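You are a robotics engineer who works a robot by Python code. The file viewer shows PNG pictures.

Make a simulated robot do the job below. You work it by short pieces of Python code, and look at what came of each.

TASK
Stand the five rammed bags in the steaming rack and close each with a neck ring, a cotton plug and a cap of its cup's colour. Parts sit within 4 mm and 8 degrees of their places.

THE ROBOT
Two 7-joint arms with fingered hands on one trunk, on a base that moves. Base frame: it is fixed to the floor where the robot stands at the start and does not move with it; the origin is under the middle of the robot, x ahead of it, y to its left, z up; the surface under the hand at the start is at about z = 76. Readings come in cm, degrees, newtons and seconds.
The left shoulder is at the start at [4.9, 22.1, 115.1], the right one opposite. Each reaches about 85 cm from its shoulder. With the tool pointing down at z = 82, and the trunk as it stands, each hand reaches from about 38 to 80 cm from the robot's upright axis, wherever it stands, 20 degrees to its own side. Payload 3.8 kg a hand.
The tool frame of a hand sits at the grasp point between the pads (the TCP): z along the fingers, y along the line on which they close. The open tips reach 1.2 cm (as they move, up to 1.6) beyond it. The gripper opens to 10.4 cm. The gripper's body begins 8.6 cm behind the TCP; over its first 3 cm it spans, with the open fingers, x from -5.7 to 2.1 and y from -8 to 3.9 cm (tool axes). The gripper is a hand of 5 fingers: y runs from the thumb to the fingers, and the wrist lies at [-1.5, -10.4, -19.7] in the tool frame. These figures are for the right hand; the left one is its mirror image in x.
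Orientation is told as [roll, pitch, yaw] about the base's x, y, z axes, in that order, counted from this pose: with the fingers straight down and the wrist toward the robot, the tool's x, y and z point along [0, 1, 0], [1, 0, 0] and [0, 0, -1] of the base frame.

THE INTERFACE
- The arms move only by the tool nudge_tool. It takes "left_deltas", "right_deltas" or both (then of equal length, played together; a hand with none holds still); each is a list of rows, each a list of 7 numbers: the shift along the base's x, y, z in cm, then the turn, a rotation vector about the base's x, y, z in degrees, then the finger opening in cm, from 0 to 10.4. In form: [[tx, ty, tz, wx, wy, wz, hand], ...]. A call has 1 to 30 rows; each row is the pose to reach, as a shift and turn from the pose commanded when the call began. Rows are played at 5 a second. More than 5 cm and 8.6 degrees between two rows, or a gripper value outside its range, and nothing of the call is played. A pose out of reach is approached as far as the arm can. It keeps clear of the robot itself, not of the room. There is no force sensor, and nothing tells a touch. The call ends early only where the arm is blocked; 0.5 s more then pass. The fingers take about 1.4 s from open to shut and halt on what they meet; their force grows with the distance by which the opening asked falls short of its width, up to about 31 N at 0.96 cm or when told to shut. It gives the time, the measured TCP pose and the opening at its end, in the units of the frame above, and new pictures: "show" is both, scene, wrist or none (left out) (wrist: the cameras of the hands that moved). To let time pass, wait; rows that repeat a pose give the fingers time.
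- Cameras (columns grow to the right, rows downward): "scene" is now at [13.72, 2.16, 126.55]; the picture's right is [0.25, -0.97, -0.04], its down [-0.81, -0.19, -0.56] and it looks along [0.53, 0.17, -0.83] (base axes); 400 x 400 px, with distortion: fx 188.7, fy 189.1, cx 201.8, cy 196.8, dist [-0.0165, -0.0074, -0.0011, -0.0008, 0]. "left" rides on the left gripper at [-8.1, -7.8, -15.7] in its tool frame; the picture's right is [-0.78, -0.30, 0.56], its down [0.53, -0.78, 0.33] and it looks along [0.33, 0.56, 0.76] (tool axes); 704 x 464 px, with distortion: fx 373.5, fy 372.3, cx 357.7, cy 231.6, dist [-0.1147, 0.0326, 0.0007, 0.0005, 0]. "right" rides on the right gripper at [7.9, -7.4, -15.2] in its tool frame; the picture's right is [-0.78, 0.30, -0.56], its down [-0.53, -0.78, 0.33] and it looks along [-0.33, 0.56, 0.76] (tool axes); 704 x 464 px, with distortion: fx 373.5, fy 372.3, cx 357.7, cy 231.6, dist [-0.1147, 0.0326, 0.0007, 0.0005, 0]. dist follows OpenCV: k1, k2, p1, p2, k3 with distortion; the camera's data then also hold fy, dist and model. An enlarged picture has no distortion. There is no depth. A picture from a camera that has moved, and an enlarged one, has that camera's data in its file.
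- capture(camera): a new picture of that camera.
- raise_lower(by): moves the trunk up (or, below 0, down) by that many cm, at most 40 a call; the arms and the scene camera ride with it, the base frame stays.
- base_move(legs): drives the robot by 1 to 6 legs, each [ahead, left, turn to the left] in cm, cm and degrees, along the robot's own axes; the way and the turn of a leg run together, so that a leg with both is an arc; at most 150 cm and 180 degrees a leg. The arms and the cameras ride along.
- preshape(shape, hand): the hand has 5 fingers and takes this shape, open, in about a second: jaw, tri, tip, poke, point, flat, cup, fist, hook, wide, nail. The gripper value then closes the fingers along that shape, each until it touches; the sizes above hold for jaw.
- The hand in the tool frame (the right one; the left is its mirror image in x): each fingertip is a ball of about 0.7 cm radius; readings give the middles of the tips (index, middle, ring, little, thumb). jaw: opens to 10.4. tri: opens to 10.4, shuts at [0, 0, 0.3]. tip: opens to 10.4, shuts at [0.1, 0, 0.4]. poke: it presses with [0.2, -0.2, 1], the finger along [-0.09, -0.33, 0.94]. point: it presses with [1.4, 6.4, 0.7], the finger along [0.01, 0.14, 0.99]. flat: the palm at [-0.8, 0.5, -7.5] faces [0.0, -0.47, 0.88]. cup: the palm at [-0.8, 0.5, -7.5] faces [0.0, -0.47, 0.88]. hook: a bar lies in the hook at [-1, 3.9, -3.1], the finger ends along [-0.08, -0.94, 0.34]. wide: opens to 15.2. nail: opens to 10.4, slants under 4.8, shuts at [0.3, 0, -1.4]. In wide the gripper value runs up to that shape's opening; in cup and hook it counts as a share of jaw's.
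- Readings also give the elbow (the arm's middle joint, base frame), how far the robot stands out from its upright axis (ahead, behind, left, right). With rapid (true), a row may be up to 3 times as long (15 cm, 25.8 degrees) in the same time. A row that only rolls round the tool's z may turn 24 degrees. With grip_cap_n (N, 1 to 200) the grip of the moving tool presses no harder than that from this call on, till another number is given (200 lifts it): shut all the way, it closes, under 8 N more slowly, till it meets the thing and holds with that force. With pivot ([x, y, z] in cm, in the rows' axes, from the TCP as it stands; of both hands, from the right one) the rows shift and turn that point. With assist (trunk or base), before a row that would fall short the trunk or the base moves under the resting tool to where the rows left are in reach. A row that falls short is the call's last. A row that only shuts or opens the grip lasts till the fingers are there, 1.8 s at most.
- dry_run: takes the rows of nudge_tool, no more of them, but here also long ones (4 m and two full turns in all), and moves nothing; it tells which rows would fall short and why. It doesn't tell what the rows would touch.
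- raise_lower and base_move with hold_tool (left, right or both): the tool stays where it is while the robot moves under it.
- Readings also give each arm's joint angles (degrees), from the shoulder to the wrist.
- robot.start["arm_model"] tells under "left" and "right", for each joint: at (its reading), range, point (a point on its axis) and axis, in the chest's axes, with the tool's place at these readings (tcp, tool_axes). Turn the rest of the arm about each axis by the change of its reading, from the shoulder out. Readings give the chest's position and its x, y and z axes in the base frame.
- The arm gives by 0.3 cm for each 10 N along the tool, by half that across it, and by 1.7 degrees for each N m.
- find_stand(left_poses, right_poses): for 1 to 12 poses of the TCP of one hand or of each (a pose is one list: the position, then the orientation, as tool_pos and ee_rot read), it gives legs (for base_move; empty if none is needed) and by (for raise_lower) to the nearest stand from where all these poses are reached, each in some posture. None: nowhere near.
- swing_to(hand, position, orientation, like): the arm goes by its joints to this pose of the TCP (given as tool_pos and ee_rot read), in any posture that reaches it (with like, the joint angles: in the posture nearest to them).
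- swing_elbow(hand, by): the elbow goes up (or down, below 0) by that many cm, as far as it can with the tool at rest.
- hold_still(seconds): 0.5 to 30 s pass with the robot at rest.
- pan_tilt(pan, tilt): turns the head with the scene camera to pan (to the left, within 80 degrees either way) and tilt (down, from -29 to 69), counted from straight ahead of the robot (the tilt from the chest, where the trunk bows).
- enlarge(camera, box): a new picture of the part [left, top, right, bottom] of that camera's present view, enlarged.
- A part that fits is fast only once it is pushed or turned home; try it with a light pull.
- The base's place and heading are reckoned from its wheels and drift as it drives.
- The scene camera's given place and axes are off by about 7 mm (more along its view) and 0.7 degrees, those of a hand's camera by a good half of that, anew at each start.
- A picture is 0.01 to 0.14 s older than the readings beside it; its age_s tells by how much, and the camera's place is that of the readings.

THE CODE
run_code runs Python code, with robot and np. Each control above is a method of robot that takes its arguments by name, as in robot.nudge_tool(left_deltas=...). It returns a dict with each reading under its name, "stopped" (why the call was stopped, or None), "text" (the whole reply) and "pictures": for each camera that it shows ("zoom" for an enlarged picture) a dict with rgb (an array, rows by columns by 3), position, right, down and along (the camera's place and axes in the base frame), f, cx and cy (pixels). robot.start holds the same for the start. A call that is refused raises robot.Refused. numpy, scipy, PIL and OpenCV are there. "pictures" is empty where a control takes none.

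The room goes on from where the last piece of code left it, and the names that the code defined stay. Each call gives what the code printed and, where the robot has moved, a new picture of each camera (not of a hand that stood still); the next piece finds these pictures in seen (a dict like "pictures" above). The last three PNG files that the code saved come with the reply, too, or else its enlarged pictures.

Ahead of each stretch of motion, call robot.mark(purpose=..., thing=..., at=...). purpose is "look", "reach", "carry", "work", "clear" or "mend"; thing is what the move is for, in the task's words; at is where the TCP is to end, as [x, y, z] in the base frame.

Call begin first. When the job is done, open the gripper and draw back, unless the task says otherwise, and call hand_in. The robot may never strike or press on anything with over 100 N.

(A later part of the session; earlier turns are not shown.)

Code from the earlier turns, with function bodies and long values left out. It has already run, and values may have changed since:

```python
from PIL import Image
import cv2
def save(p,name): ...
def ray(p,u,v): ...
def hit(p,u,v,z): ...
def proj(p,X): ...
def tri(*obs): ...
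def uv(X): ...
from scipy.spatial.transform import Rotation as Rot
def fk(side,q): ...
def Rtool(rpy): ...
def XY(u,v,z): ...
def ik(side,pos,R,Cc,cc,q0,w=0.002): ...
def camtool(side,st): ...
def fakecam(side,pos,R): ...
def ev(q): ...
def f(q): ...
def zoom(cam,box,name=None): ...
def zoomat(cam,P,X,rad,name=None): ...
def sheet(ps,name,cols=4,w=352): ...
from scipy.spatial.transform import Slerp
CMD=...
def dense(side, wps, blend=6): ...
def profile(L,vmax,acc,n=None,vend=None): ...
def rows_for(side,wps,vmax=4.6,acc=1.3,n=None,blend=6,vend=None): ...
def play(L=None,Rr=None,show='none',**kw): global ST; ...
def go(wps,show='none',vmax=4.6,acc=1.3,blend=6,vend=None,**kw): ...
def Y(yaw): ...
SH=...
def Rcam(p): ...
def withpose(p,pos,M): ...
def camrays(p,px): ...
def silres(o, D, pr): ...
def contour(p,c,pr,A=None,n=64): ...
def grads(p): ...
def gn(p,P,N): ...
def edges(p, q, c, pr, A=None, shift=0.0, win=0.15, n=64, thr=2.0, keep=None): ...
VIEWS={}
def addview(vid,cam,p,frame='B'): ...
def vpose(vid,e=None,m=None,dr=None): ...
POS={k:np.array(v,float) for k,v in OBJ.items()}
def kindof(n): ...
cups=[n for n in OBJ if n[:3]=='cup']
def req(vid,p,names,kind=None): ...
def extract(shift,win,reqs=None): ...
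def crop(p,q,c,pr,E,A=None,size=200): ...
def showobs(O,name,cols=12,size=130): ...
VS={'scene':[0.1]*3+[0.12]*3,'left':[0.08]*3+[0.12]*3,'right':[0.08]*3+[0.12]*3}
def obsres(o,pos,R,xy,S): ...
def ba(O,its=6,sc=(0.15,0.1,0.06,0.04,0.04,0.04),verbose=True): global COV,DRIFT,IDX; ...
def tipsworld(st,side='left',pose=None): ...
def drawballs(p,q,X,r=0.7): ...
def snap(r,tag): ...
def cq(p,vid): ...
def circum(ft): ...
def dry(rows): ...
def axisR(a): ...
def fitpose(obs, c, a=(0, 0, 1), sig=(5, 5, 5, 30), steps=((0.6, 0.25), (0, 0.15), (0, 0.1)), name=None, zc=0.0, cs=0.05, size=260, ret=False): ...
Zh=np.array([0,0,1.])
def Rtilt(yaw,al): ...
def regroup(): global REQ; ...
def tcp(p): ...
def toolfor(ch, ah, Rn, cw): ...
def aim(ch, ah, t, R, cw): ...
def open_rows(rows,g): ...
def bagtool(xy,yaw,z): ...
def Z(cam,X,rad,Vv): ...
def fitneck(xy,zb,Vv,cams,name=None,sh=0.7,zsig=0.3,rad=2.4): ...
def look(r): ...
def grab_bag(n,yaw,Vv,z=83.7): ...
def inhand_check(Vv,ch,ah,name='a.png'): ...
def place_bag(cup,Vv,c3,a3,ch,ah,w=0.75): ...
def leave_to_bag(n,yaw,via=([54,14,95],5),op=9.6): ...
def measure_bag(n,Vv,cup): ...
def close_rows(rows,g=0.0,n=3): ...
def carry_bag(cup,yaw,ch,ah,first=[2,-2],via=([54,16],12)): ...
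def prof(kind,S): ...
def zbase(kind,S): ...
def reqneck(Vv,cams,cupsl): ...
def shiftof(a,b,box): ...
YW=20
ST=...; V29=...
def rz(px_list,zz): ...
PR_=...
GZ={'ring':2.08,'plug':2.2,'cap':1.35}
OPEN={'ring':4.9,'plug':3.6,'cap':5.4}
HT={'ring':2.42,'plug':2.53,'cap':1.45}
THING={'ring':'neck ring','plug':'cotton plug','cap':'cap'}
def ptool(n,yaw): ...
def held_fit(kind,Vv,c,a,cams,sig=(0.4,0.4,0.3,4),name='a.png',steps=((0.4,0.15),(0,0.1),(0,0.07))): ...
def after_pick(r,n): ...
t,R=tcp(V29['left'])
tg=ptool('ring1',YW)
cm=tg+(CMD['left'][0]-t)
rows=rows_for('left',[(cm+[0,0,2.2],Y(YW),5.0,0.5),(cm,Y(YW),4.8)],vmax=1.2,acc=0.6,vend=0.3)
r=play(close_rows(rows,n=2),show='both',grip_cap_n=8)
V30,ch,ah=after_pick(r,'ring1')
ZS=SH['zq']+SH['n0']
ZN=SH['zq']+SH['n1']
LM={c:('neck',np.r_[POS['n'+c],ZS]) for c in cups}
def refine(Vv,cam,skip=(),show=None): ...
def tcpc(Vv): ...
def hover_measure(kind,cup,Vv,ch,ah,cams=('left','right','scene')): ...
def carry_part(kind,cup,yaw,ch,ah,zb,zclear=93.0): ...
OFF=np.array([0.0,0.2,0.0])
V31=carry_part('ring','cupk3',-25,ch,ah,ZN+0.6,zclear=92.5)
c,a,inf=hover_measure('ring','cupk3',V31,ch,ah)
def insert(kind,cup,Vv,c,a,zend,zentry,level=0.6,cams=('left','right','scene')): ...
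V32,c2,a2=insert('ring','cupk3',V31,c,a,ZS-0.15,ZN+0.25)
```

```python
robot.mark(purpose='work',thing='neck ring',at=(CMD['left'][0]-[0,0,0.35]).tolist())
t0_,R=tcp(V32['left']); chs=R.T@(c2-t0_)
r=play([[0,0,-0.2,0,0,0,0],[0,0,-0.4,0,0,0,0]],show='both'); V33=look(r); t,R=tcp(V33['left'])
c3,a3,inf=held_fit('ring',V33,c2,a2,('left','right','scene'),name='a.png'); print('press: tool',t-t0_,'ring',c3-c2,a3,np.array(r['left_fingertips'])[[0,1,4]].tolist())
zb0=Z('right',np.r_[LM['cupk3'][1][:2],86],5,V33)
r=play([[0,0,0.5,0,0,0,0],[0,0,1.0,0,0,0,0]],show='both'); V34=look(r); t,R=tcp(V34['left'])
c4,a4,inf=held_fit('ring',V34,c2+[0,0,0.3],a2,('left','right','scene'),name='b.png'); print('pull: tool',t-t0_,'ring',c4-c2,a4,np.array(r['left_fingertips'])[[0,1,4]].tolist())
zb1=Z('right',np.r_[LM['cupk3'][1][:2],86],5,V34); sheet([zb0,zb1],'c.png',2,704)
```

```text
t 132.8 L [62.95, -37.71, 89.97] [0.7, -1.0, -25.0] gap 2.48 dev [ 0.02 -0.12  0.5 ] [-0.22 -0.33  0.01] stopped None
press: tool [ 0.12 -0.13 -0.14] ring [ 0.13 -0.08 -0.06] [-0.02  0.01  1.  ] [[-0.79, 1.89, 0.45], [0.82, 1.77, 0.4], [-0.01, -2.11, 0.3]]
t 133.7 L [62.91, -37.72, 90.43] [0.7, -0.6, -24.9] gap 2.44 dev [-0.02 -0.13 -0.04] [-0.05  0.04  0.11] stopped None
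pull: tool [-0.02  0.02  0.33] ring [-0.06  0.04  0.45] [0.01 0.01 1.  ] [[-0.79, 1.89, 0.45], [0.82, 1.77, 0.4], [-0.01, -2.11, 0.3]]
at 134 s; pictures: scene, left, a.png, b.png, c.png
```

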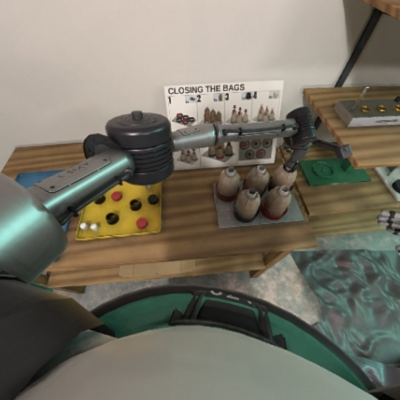

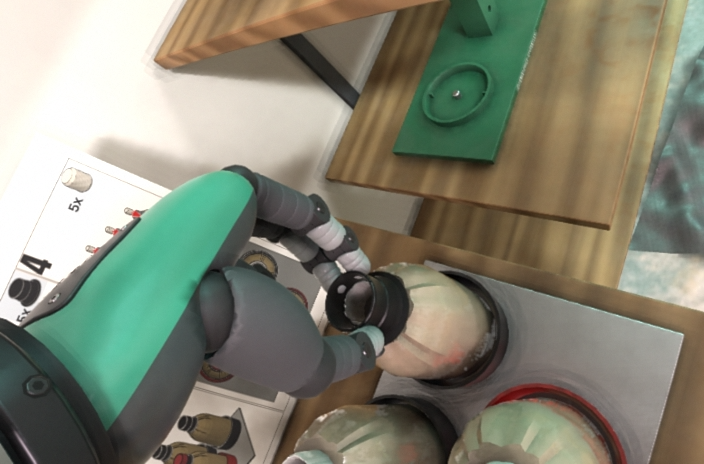

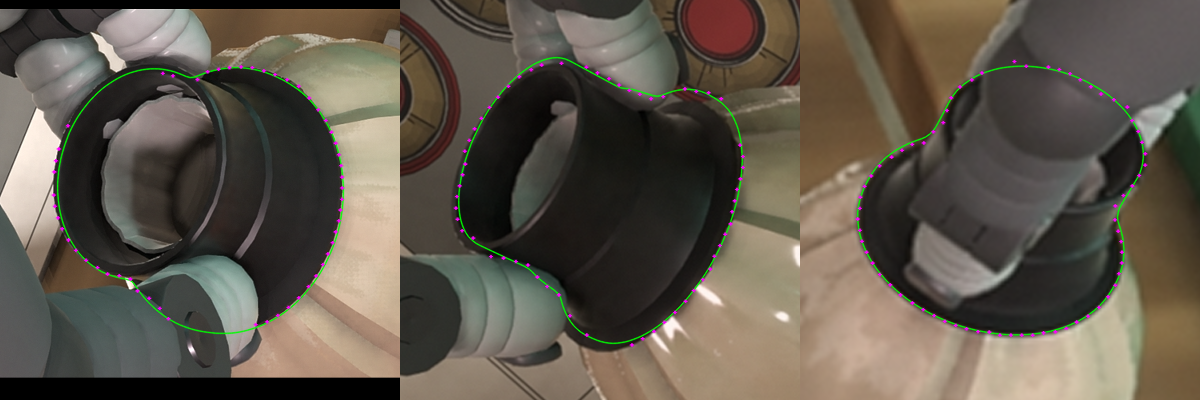

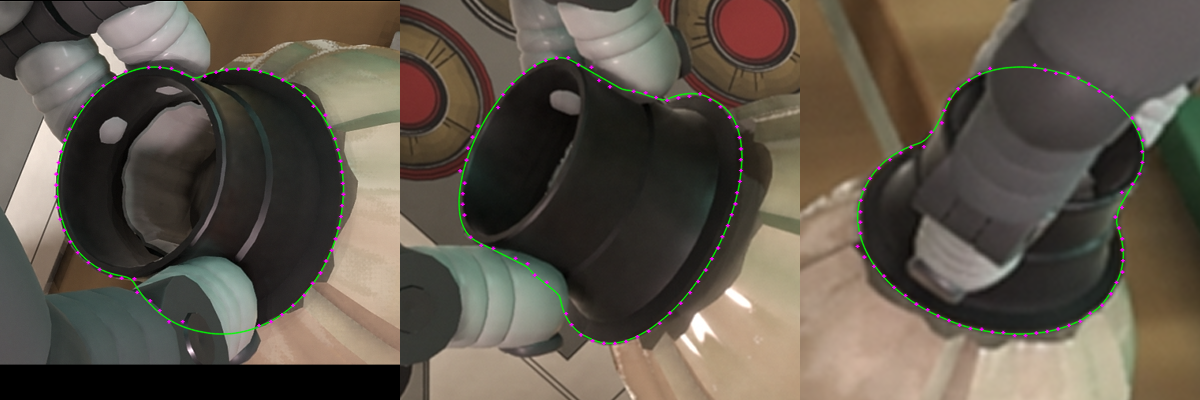

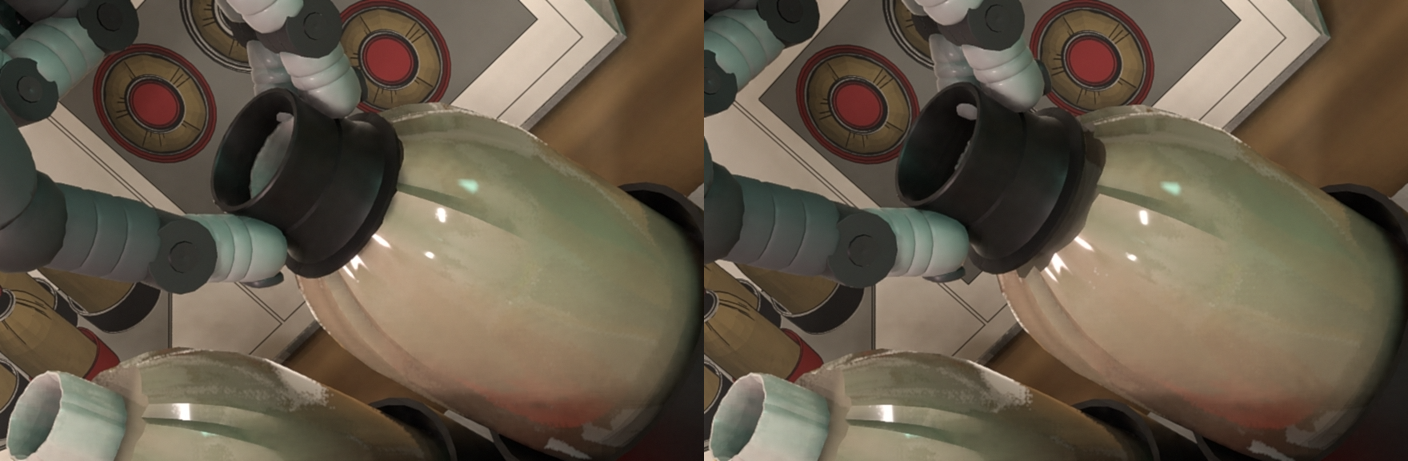

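```python
robot.mark(purpose='carry',thing='neck ring',at=(CMD['left'][0]-[0,0,0.6]).tolist())
play([[0.04,0,-0.35,0,0,0,0],[0.05,0,-0.6,0,0,0,0]])
OFFT=np.array([0.05,0.15,-0.05])
def release_and_pick(kprev,n,yaw,cap=8,op=None):
    kind=kindof(n); p0=CMD['left'][0].copy(); R0_=CMD['left'][1]; op0=OPEN[kprev]; op=op or OPEN[kind]
    tg=ptool(n,yaw); cm=tg+OFFT; zt_=max(p0[2]+3.6,94.0)
    d=cm[:2]-p0[:2]; L_=np.linalg.norm(d); d/=L_; s1=np.clip((-9-p0[1])/d[1],5,L_-10)
    Rm=Slerp([0,1],Rot.from_matrix([R0_,Y(yaw)]))([s1/L_])[0].as_matrix()
    g=CMD['left'][2]; CMD['left'][2]=op0
    rows=rows_for('left',[(np.r_[p0[:2],zt_],R0_,op0,2),(np.r_[p0[:2]+d*s1,zt_],Rm,op,10),(cm+[0,0,7],Y(yaw),op,4),(cm,Y(yaw),op)],vmax=4.6,acc=1.0,vend=0.35); CMD['left'][2]=g
    rows=close_rows(rows,n=2)
    if not dry(rows): raise RuntimeError
    robot.mark(purpose='clear',thing=THING[kprev],at=[*p0[:2],zt_]); play([[0,0,0,0,0,0,op0]])
    robot.mark(purpose='reach',thing=THING[kind],at=tg.tolist())
    r=play(rows,show='both',grip_cap_n=cap); Vn,ch,ah=after_pick(r,n); print('tcp err',tcp(Vn['left'])[0]-tg,r['left_joint angles'])
    return Vn,ch,ah
def check_placed(kind,cup,Vv,z,name='b.png'):
    c,a,inf=held_fit(kind,Vv,np.r_[LM[cup][1][:2],z],Zh,('right','scene'),sig=(0.3,0.3,0.3,3),name=name)
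    print(cup,kind,'at',c,'tilt',round(float(np.degrees(np.arccos(a[2]))),1),'off neck',c[:2]-POS['n'+cup],'off cup',c[:2]-POS[cup],inf['med']); return c,a
V35,ch,ah=release_and_pick('ring','ring2',-30)
c,a=check_placed('ring','cupk3',V35,ZS); LM['cupk3']=('ring',c)
```

```text
t 134.3 L [62.96, -37.78, 90.04] [0.6, -0.8, -25.1] gap 2.44 dev [-0.02 -0.19  0.17] [-0.23 -0.1  -0.09] stopped None
20 every row is in reach
t 136.0 L [63.01, -37.75, 89.89] [0.7, -0.7, -24.9] gap 4.86 dev [ 0.03 -0.16  0.02] [-0.1  -0.06  0.11] stopped None
t 141.9 L [58.0, 12.17, 78.4] [0.2, -0.2, -29.8] gap 2.49 dev [-0.08 -0.04  0.05] [ 0.07 -0.27  0.2 ] stopped None
tips [[-0.8, 1.89, 0.37], [0.82, 1.81, 0.38], [0.07, -2.21, 0.3]] centre [-0.09 -0.1 ] r 1.41
moved [-0.24  0.19 -0.04] axis [-0.01 -0.    1.  ] in hand [-0.09 -0.19  2.1 ] [-0.   -0.01 -1.  ] 0.027
tcp err [ 0.04  0.11 -0.02] [58.3, 62.2, -86.9, 79.8, 92.3, -23.8, -21.1]
cupk3 ring at [ 62.8  -37.71  87.88] tilt 0.7 off neck [-0.16  0.05] off cup [-0.09  0.15] 0.018
at 142 s; pictures: scene, left, a.png, b.png
```

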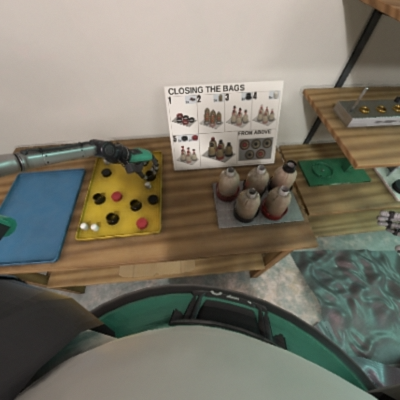

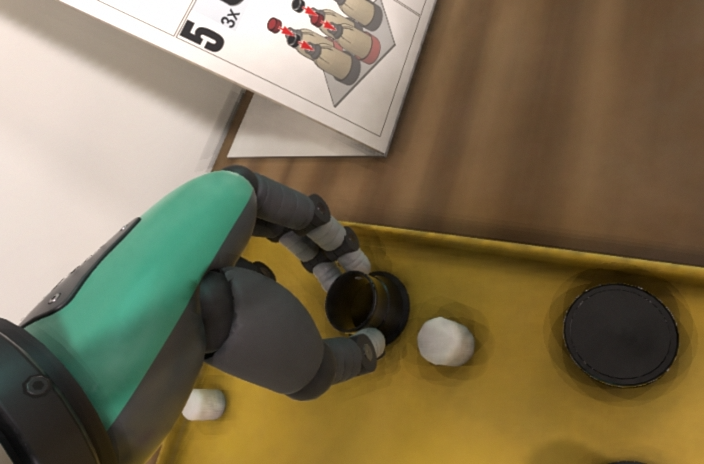

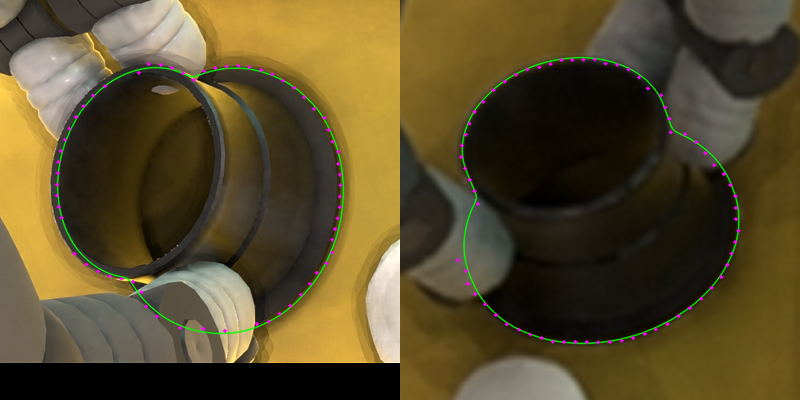

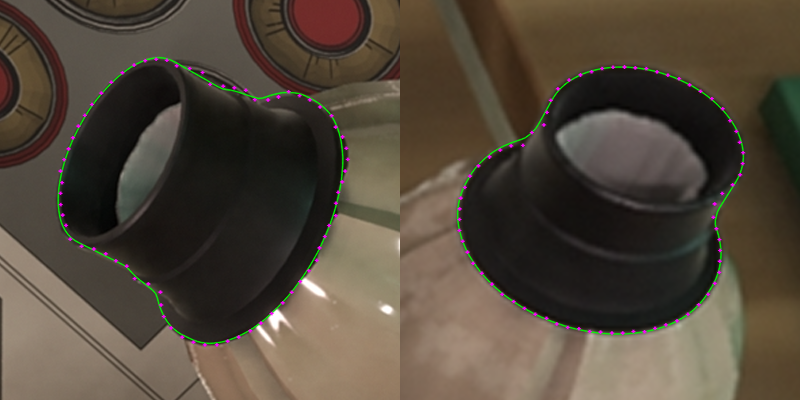

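```python
def target_xy(cup,yaw,lim=0.06,bias=0.04):
    d=POS[cup]-LM[cup][1][:2]; n=np.linalg.norm(d); d=d*min(1,lim/max(n,1e-6))
    return LM[cup][1][:2]+d+bias*Y(yaw)[:2,1]
def insert(kind,cup,Vv,c,a,zend,zentry,xy,level=0.6,cams=('left','right','scene'),step=0.5):
    t,R=tcp(Vv['left']); ch=R.T@(c-t); ah=R.T@a; al=level*a+(1-level)*Zh; al/=np.linalg.norm(al)
    p1,R1=aim(ch,R.T@al,t,R,np.r_[xy,zentry]); p2,R2=aim(ch,R.T@al,t,R,np.r_[xy,zend])
    robot.mark(purpose='carry',thing=THING[kind],at=p2.tolist())
    d1=np.r_[p1-CMD['left'][0],Rot.from_matrix(R1@CMD['left'][1].T).as_rotvec(degrees=True),0]; d2=d1.copy(); d2[:3]=p2-CMD['left'][0]
    n=max(2,int(np.ceil((zentry-zend)/step)))
    rows=[d1]+[d1+(d2-d1)*k/n for k in range(1,n+1)]
    r=play(rows,show='both'); Vn=look(r); t,R=tcp(Vn['left']); print(np.array(r['left_fingertips'])[[0,1,4]].tolist())
    c2,a2,inf=held_fit(kind,Vn,t+R@ch,R@ah,cams,sig=(0.3,0.3,0.5,4),steps=((0.5,0.15),(0,0.1),(0,0.07)),name='c.png')
    print('pred',t+R@ch,'fit',c2,'axis',a2,'off aim',c2[:2]-xy,'off below',c2-LM[cup][1],'slip',R.T@(c2-t)-ch,inf['med'])
    return Vn,c2,a2
OFF=np.array([-0.05,0.2,0.05])
def do_ring(cup,yaw,ch,ah):
    Vh=carry_part('ring',cup,yaw,ch,ah,ZN+0.55,zclear=92.3)
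    c,a,inf=hover_measure('ring',cup,Vh,ch,ah)
    assert inf['med']<0.04 and np.linalg.norm((c-LM[cup][1])[:2])<0.6 and a[2]>0.996
    return insert('ring',cup,Vh,c,a,ZS-0.12,ZN+0.2,target_xy(cup,yaw))
V36,c2,a2=do_ring('cupr5',-30,ch,ah)
```

```text
17 every row is in reach
t 145.8 L [52.93, -35.7, 92.12] [-0.2, 0.2, -30.2] gap 2.45 dev [ 0.07 -0.19 -0.07] [-0.04 -0.1  -0.2 ] stopped None
[[-0.89, 1.92, 0.35], [0.93, 1.84, 0.36], [0.07, -2.21, 0.3]] [73.2, 8.9, -88.8, 89.5, 39.9, -65.4, 57.6]
left e [-0.    0.02  0.   -0.02 -0.   -0.  ] | right e [-0.01  0.   -0.   -0.   -0.01 -0.01] | scene e [-0.01  0.    0.01 -0.01 -0.02 -0.01] | 
pred [ 52.73 -35.69  89.97] fit [ 52.7  -35.71  90.03] axis [0.01 0.01 1.  ] target [ 52.69 -35.69  87.87] off [ 0.01 -0.02  2.16] in hand [-0.12 -0.21  2.04] [ 0.01  0.01 -1.  ] 0.017 [0.02 0.01 0.01 0.5  0.76]
t 147.2 L [52.93, -35.8, 90.03] [0.5, -0.1, -30.1] gap 2.42 dev [ 0.01 -0.24  0.12] [ 0.02 -0.29 -0.1 ] stopped None
[[-0.91, 1.78, 0.45], [0.93, 1.84, 0.36], [0.03, -2.3, 0.31]]
pred [ 52.88 -35.7   87.81] fit [ 52.78 -35.73  87.9 ] axis [-0.   -0.01  1.  ] off aim [0.01 0.02] off below [ 0.09 -0.04  0.04] slip [-0.08 -0.07 -0.1 ] 0.017
at 147 s; pictures: scene, left, b.png, a.png, c.png
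```

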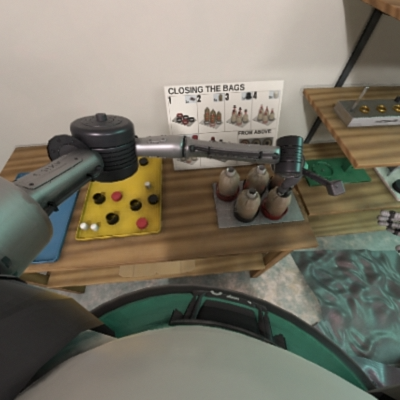

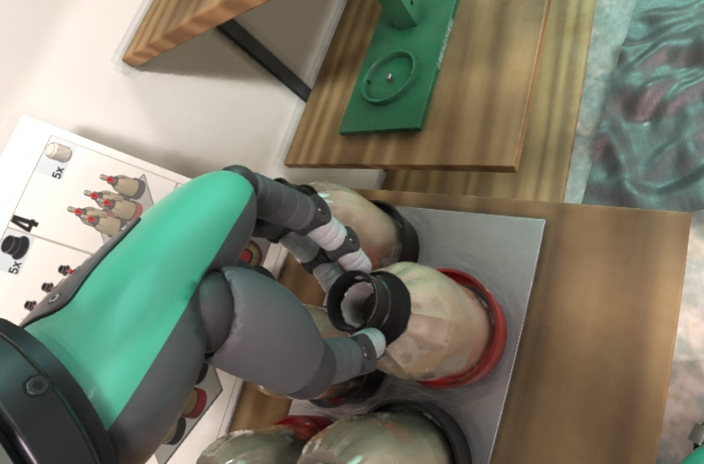

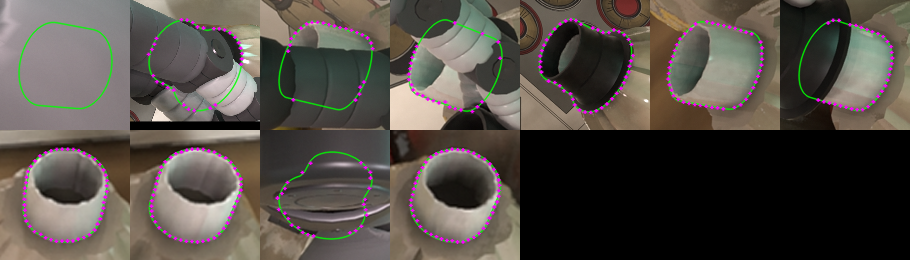

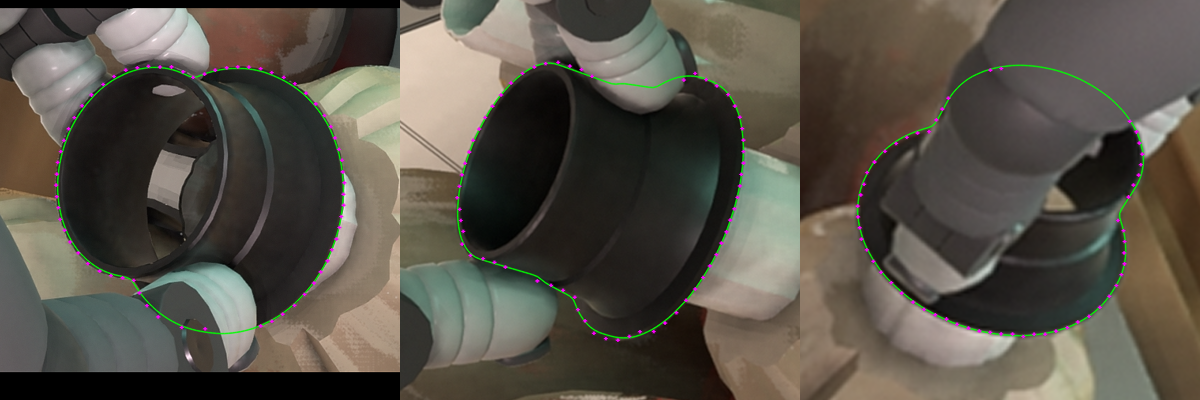

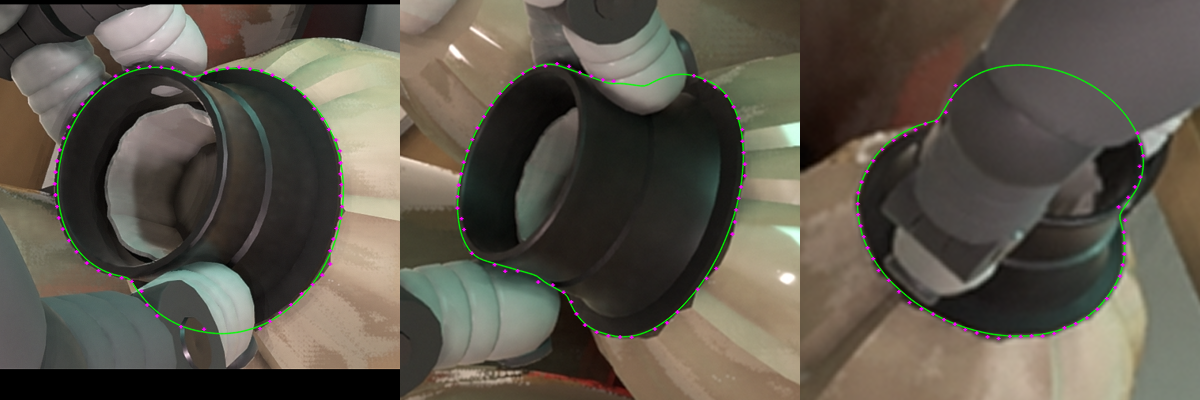

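```python
def good_pick(kind,ah):
    cc_,rad=circum(ST['left_fingertips']); exp={'ring':1.4,'plug':0.85,'cap':1.72}[kind]
    assert abs(rad-0.7-exp)<0.25 and ah[2]<-0.995,(rad,ah)
V37,ch,ah=release_and_pick('ring','ring4',5); good_pick('ring',ah)
c,a=check_placed('ring','cupr5',V37,ZS,'d.png'); LM['cupr5']=('ring',c)
V38,c2,a2=do_ring('cupk2',-22,ch,ah)
sheet([np.array(Image.open(f)) for f in('d.png','a.png','c.png')],'e.png',1,1000)
```

```text
20 every row is in reach
t 149.0 L [53.0, -35.66, 89.97] [0.4, -0.1, -30.1] gap 4.92 dev [ 0.08 -0.1   0.06] [-0.07 -0.24 -0.1 ] stopped None
t 154.9 L [43.88, 12.7, 78.34] [-0.1, -0.3, 4.9] gap 2.62 dev [ 0.04  0.04 -0.01] [-0.07 -0.31 -0.1 ] stopped None
tips [[-0.73, 1.87, 0.44], [0.89, 1.89, 0.28], [0.04, -2.12, 0.27]] centre [ 0.1  -0.04] r 1.38
moved [0.08 0.07 0.05] axis [0.   0.01 1.  ] in hand [-0.09 -0.11  1.86] [ 0.01  0.01 -1.  ] 0.048
tcp err [ 0.27  0.19 -0.17] [57.0, 81.7, -101.2, 116.9, 9.1, -37.8, 87.8]
cupr5 ring at [ 52.73 -35.74  87.9 ] tilt 0.7 off neck [ 0.04 -0.04] off cup [-0.11  0.08] 0.013
16 every row is in reach
t 158.6 L [59.91, -28.26, 92.01] [0.7, -0.8, -21.8] gap 2.49 dev [ 0.1  -0.    0.05] [-0.02 -0.27  0.2 ] stopped None
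[[-0.73, 1.87, 0.44], [0.86, 1.91, 0.47], [0.09, -2.14, 0.29]] [74.5, 15.9, -87.7, 85.3, 41.2, -62.2, 56.4]
left e [ 0.07  0.04 -0.02 -0.03  0.06  0.01] | right e [ 0.    0.   -0.    0.   -0.03 -0.01] | scene e [-0.01 -0.   -0.01 -0.   -0.01 -0.01] | 
pred [ 59.95 -28.41  90.  ] fit [ 59.82 -28.41  90.04] axis [0.02 0.03 1.  ] target [ 59.75 -28.49  87.87] off [0.07 0.08 2.17] in hand [-0.15 -0.22  1.81] [ 0.04  0.02 -1.  ] 0.017 [0.02 0.01 0.01 0.42 0.6 ]
t 160.1 L [59.84, -28.43, 89.88] [1.6, -1.1, -21.8] gap 2.49 dev [ 0.05 -0.1   0.21] [-0.22 -0.15  0.21] stopped None
[[-0.73, 1.87, 0.44], [0.85, 1.95, 0.26], [0.09, -2.14, 0.29]]
pred [ 59.52 -28.67  87.99] fit [ 59.7  -28.53  87.9 ] axis [ 0.   -0.01  1.  ] off aim [-0.12 -0.08] off below [-0.05 -0.04  0.04] slip [0.19 0.11 0.09] 0.026
at 160 s; pictures: scene, left, a.png, c.png, e.png
```

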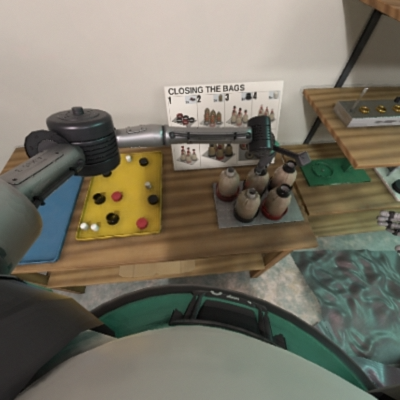

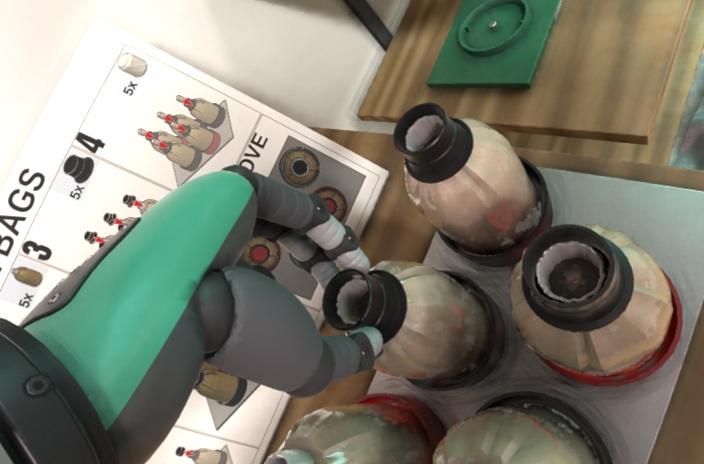

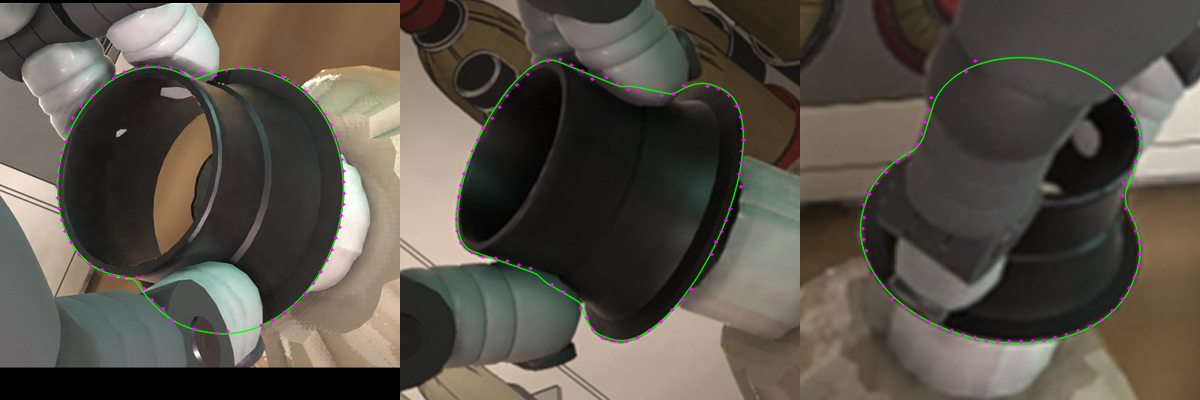

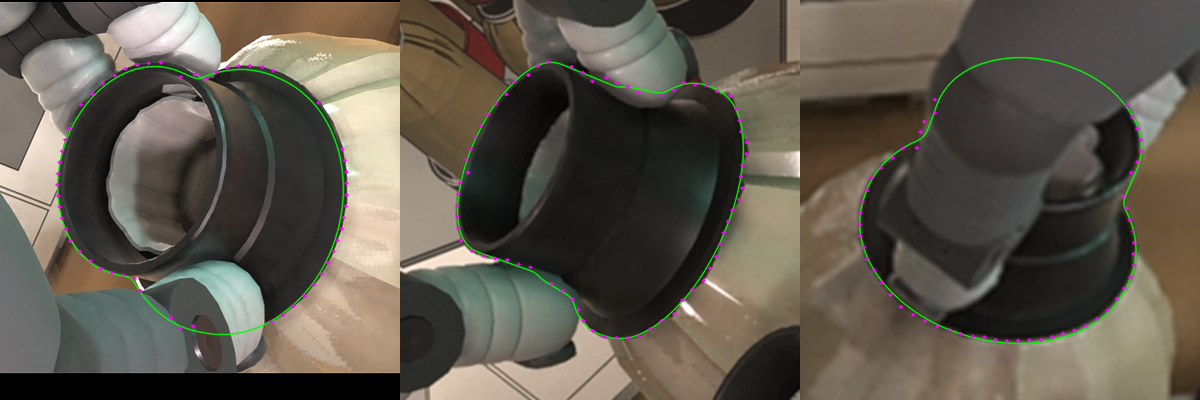

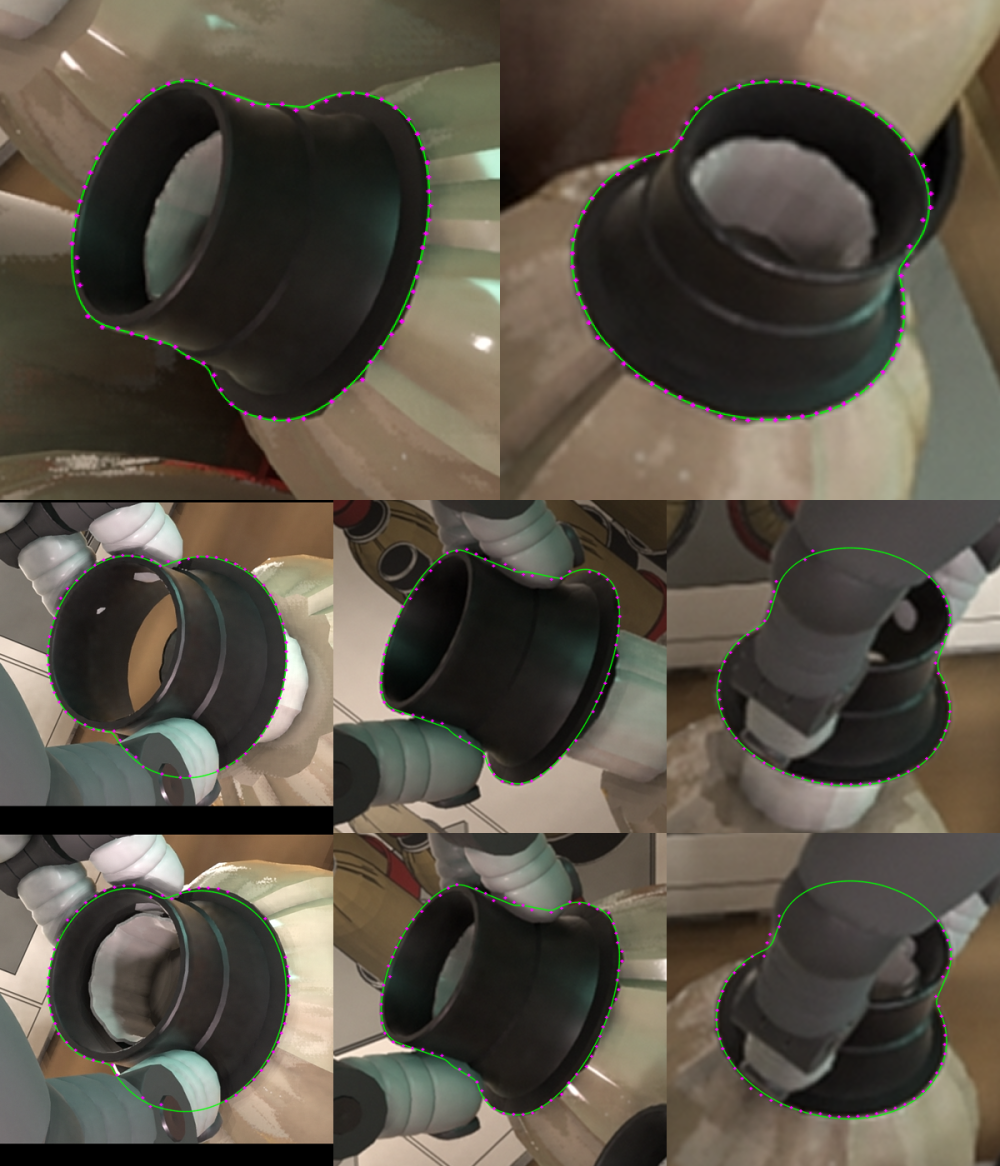

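```python
import os
def cleanup(keep):
    for f in('a.png','b.png','c.png','d.png'):
        if os.path.exists(f): os.remove(f)
def summary(files=('d.png','a.png','c.png')):
    ims=[np.array(Image.open(f)) for f in files]; cleanup(0)
    ims=[cv2.resize(i,(int(i.shape[1]*0.7),int(i.shape[0]*0.7)),interpolation=cv2.INTER_AREA) for i in ims]; W=max(i.shape[1] for i in ims)
    Image.fromarray(np.vstack([np.pad(i,((0,0),(0,W-i.shape[1]),(0,0))) for i in ims])).save('e.png')
assert abs(c2[2]-ZS)<0.15
V39,ch,ah=release_and_pick('ring','ring3',22); good_pick('ring',ah)
c,a=check_placed('ring','cupk2',V39,ZS,'d.png'); LM['cupk2']=('ring',c)
V40,c2,a2=do_ring('cupk4',-25,ch,ah); summary()
```

```text
22 every row is in reach
t 161.9 L [59.78, -28.47, 89.72] [1.6, -1.0, -21.8] gap 4.87 dev [-0.01 -0.14  0.05] [-0.19 -0.06  0.21] stopped None
t 168.2 L [43.31, 26.89, 78.41] [0.1, -0.2, 21.8] gap 2.59 dev [-0.13 -0.18  0.06] [ 0.17 -0.15 -0.2 ] stopped None
tips [[-0.95, 1.94, 0.42], [0.86, 1.93, 0.44], [0.01, -2.04, 0.3]] centre [-0.06  0.05] r 1.39
moved [-0.11 -0.01  0.01] axis [0.01 0.   1.  ] in hand [-0.01 -0.1   1.88] [-0.    0.02 -1.  ] 0.02
tcp err [ 0.06  0.06 -0.18] [51.7, 89.6, -95.7, 105.2, 15.3, -29.4, 92.2]
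cupk2 ring at [ 59.73 -28.49  87.87] tilt 0.9 off neck [-0.02 -0.  ] off cup [-0.1  -0.13] 0.017
18 every row is in reach
t 172.3 L [49.76, -26.13, 91.96] [0.2, -0.9, -24.8] gap 2.33 dev [-0.02 -0.06 -0.02] [ 0.2  -0.13  0.2 ] stopped None
[[-0.95, 1.94, 0.42], [0.86, 1.93, 0.44], [0.01, -2.04, 0.3]] [71.4, 27.3, -89.8, 110.9, 34.3, -69.7, 65.8]
left e [ 0.03  0.02  0.01 -0.03  0.03  0.02] | right e [-0.01 -0.   -0.02  0.01 -0.03 -0.02] | scene e [-0.    0.    0.01 -0.01 -0.   -0.01] | 
pred [ 49.78 -26.12  90.07] fit [ 49.81 -26.12  89.92] axis [-0.01  0.02  1.  ] target [ 49.77 -26.25  87.87] off [0.05 0.13 2.06] in hand [ 0.01 -0.07  2.03] [ 0.02  0.   -1.  ] 0.016 [0.02 0.02 0.01 0.42 0.71]
t 173.6 L [49.86, -26.37, 89.9] [0.5, -0.6, -24.8] gap 2.31 dev [ 0.07 -0.07  0.1 ] [-0.02 -0.16  0.21] stopped None
[[-0.95, 1.91, 0.41], [0.86, 1.93, 0.44], [0.01, -2.05, 0.33]]
pred [ 49.89 -26.39  87.88] fit [ 49.86 -26.37  87.92] axis [-0.01 -0.02  1.  ] off aim [ 0.05 -0.05] off below [ 0.1  -0.13  0.05] slip [ 0.01 -0.03 -0.04] 0.024
at 174 s; pictures: scene, left, e.png
```

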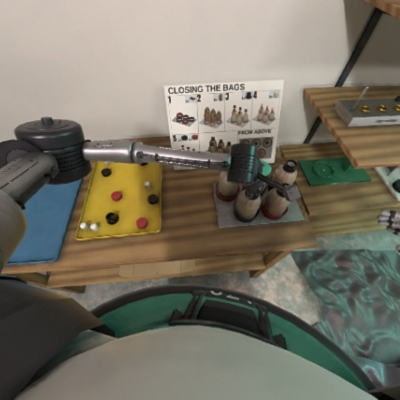

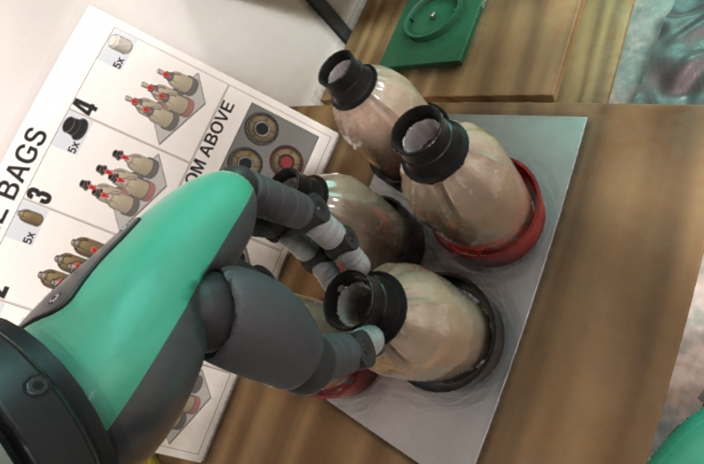

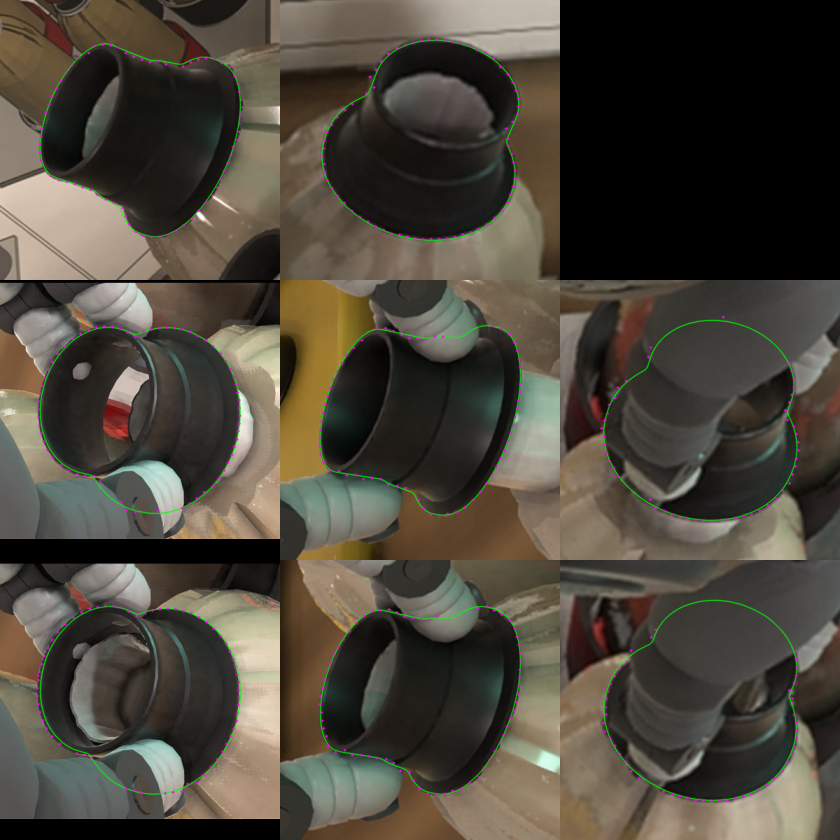

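```python
def release_and_pick(kprev,n,yaw,cap=8,op=None):
    kind=kindof(n); p0=CMD['left'][0].copy(); R0_=CMD['left'][1]; op0=OPEN[kprev]; op=op or OPEN[kind]
    tg=ptool(n,yaw); cm=tg+OFFT; zt_=max(p0[2]+3.6,94.0)
    d=cm[:2]-p0[:2]; L_=np.linalg.norm(d); d/=L_; s1=np.clip((-7-p0[1])/d[1],5,L_-10)
    Rm=Slerp([0,1],Rot.from_matrix([R0_,Y(yaw)]))([s1/L_])[0].as_matrix(); m=p0[:2]+d*s1; m[0]=max(m[0],50)
    g=CMD['left'][2]; CMD['left'][2]=op0
    rows=rows_for('left',[(np.r_[p0[:2],zt_],R0_,op0,2),(np.r_[m,zt_],Rm,op,12),(cm+[0,0,7],Y(yaw),op,3.5),(cm,Y(yaw),op)],vmax=4.6,acc=1.0,vend=0.35); CMD['left'][2]=g
    rows=close_rows(rows,n=2)
    if not dry(rows): raise RuntimeError
    robot.mark(purpose='clear',thing=THING[kprev],at=[*p0[:2],zt_]); play([[0,0,0,0,0,0,op0]])
    robot.mark(purpose='reach',thing=THING[kind],at=tg.tolist())
    r=play(rows,show='both',grip_cap_n=cap); Vn,ch,ah=after_pick(r,n); print('tcp err',tcp(Vn['left'])[0]-tg,r['left_joint angles'])
    return Vn,ch,ah
def carry_part(kind,cup,yaw,ch,ah,zb,zclear=93.0):
    p0=CMD['left'][0].copy(); R0_=CMD['left'][1]; hv,Rh=toolfor(ch,ah,Y(yaw),np.r_[LM[cup][1][:2],zb]); hv=hv+OFF
    robot.mark(purpose='carry',thing=THING[kind],at=(hv-[0,0,2]).tolist())
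    zt_=zclear+ch[2]; d=hv[:2]-p0[:2]; L_=np.linalg.norm(d); d/=L_
    s1=max(0.25*L_,min(L_-8,(-6-p0[1])/d[1]))*0.8; Rm=Slerp([0,1],Rot.from_matrix([R0_,Rh]))([s1/L_])[0].as_matrix(); m=p0[:2]+d*s1; m[0]=max(m[0],50)
    rows=rows_for('left',[(p0+[0,0,5.5],R0_,0,3),(np.r_[m,zt_+0.3],Rm,0,10),(np.r_[hv[:2],zt_],Rh,0,1.8),(hv,Rh,0)],vmax=4.4,acc=1.1,vend=0.4)
    if not dry(rows): raise RuntimeError
    r=play(rows,show='both'); print(np.array(r['left_fingertips'])[[0,1,4]].tolist(),r['left_joint angles']); return look(r)
assert abs(c2[2]-ZS)<0.15
V41,ch,ah=release_and_pick('ring','ring5',25); good_pick('ring',ah)
c,a=check_placed('ring','cupk4',V41,ZS,'d.png'); LM['cupk4']=('ring',c)
V42,c2,a2=do_ring('cupr1',-18,ch,ah); summary()
```

```text
20 every row is in reach
t 175.3 L [49.88, -26.47, 89.88] [0.5, -0.6, -24.8] gap 4.81 dev [ 0.09 -0.17  0.08] [-0.02 -0.16  0.21] stopped None
t 181.0 L [37.17, 18.23, 78.42] [0.2, -0.3, 24.8] gap 2.52 dev [ 0.11 -0.15  0.07] [ 0.31 -0.19 -0.2 ] stopped None
tips [[-0.87, 1.8, 0.3], [1.01, 1.83, 0.42], [0.02, -2.13, 0.31]] centre [ 0.1  -0.05] r 1.39
moved [-0.18 -0.07  0.05] axis [0.   0.03 1.  ] in hand [ 0.13 -0.23  2.11] [ 0.03  0.02 -1.  ] 0.034
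tcp err [ 0.17 -0.06  0.08] [51.1, 90.7, -103.0, 123.7, 0.4, -47.8, 109.3]
cupk4 ring at [ 49.81 -26.38  87.84] tilt 0.9 off neck [ 0.05 -0.13] off cup [ 0.02 -0.03] 0.017
16 every row is in reach
t 184.9 L [56.92, -18.93, 92.31] [1.5, -1.3, -18.1] gap 2.42 dev [0.16 0.03 0.11] [-0.13 -0.21 -0.09] stopped None
[[-0.9, 1.63, 0.28], [0.81, 1.69, 0.38], [-0.02, -2.0, 0.3]] [72.5, 34.0, -87.0, 104.3, 37.7, -65.2, 60.3]
left e [ 0.09  0.02 -0.01  0.01  0.08  0.04] | right e [ 0.   -0.   -0.    0.01 -0.02 -0.  ] | scene e [ 0.    0.   -0.   -0.01  0.   -0.01] | 
pred [ 56.9  -18.72  90.01] fit [ 56.7  -18.81  89.92] axis [-0.01 -0.02  1.  ] target [ 56.69 -18.92  87.87] off [0.01 0.12 2.05] in hand [-0.02 -0.39  2.19] [ 0.01  0.02 -1.  ] 0.014 [0.02 0.01 0.01 0.42 0.62]
t 186.3 L [56.9, -19.21, 90.22] [0.7, -1.2, -18.0] gap 2.43 dev [ 0.04 -0.18  0.19] [-0.29 -0.26 -0.  ] stopped None
[[-0.9, 1.63, 0.28], [0.81, 1.69, 0.38], [-0.02, -2.0, 0.3]]
pred [ 56.54 -19.15  88.  ] fit [ 56.67 -19.04  87.86] axis [-0.01 -0.01  1.  ] off aim [-0.11 -0.14] off below [-0.02 -0.11 -0.01] slip [0.15 0.08 0.15] 0.015
at 186 s; pictures: scene, left, e.png
```

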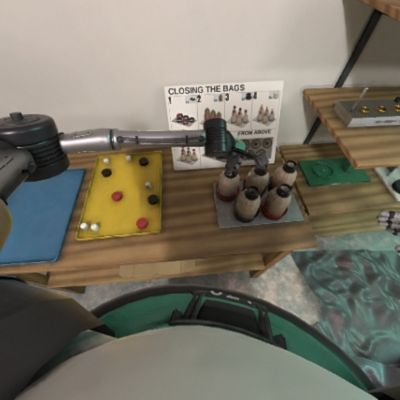

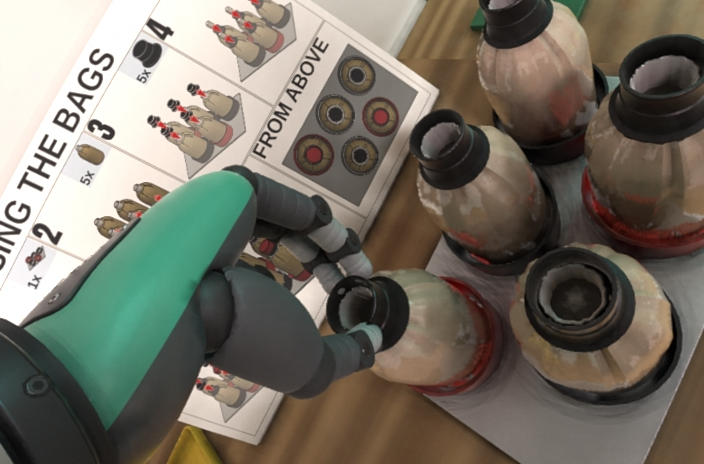

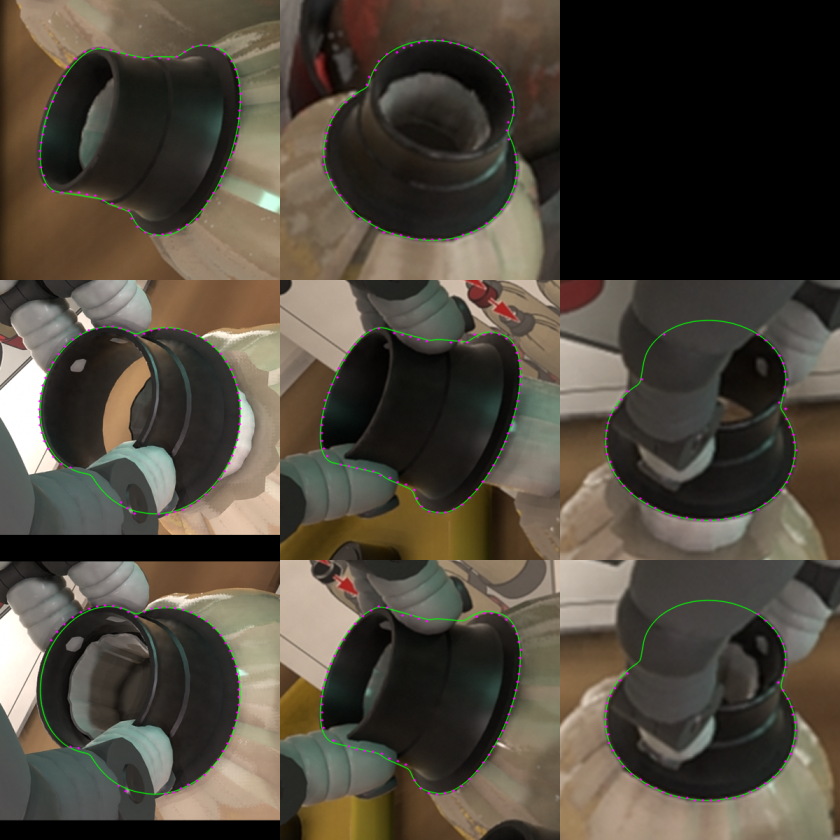

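```python
GZ['plug']=2.27; OFFT=np.array([-0.05,0.1,0.0])
V43,ch,ah=release_and_pick('ring','plugC',-10,cap=5); 
c,a=check_placed('ring','cupr1',V43,ZS,'d.png'); LM['cupr1']=('ring',c)
def neck_rim(cup,Vv,cams=('scene','right')):
    pr=np.array([(1.21,0),(1.21,0.001)]); c0=np.r_[POS['n'+cup],ZN]; obs=[]
    for cam in cams:
        z=Z(cam,c0,2.4,Vv); q=cq(z,z['vid'])
        def keep(P,q=q):
            # points that are seen through the ring's mouth
            X=np.array([hit(q,u,v,ZS+2.42) for u,v in P]); return np.linalg.norm(X[:,:2]-LM[cup][1][:2],axis=1)<1.3
        obs.append((z,q,pr,keep))
    c,a,inf=fitpose(obs,c0,sig=(0.2,0.2,0.02,0.01),steps=((0,0.18),(0,0.1)),cs=0.04,size=240); return c,inf
ims=[]
for cam in('scene','right'): refine(V43,cam)
print()
for cup in cups:
    c,inf=neck_rim(cup,V43); print(cup,c,c[:2]-POS['n'+cup],inf['sd'][:2],'ring',LM[cup][1][:2]-POS['n'+cup]); ims+=inf['ims']
sheet(ims[0::2]+ims[1::2],'b.png',5,240)
```

```text
16 every row is in reach
t 188.0 L [56.92, -19.19, 90.14] [0.9, -1.1, -18.0] gap 4.9 dev [ 0.06 -0.16  0.11] [-0.07 -0.23  0.  ] stopped None
t 193.2 L [52.77, 11.19, 78.77] [-0.1, -0.1, -10.2] gap 1.43 dev [ 0.   -0.06  0.18] [-0.12 -0.08 -0.2 ] stopped None
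tips [[-0.87, 1.28, 0.46], [0.92, 1.3, 0.36], [0.03, -1.57, 0.29]] centre [0.04 0.  ] r 0.87
moved [-0.14  0.12 -0.03] axis [-0.01  0.01  1.  ] in hand [ 0.04 -0.13  2.34] [ 0.01 -0.01 -1.  ] 0.036
tcp err [0.08 0.04 0.04] [55.9, 70.9, -89.8, 100.1, 36.6, -27.6, 50.0]
cupr1 ring at [ 56.64 -19.02  87.88] tilt 0.8 off neck [-0.05 -0.09] off cup [-0.16 -0.17] 0.014
scene e [ 0.01 -0.01  0.   -0.   -0.01  0.01] | right e [-0.01 -0.    0.    0.01 -0.01 -0.01] | 
cupr1 [ 56.71 -18.93  89.52] [ 0.02 -0.01] [0.03 0.02] ring [-0.05 -0.09]
cupk2 [ 59.8  -28.5   89.52] [ 0.05 -0.  ] [0.03 0.02] ring [-0.02 -0.  ]
cupk3 [ 62.9  -37.75  89.52] [-0.06  0.02] [0.03 0.03] ring [-0.16  0.05]
cupk4 [ 49.8  -26.3   89.52] [ 0.03 -0.05] [0.03 0.03] ring [ 0.05 -0.13]
cupr5 [ 52.74 -35.67  89.52] [0.05 0.02] [0.03 0.02] ring [ 0.04 -0.04]
at 193 s; pictures: scene, left, a.png, d.png, b.png
```

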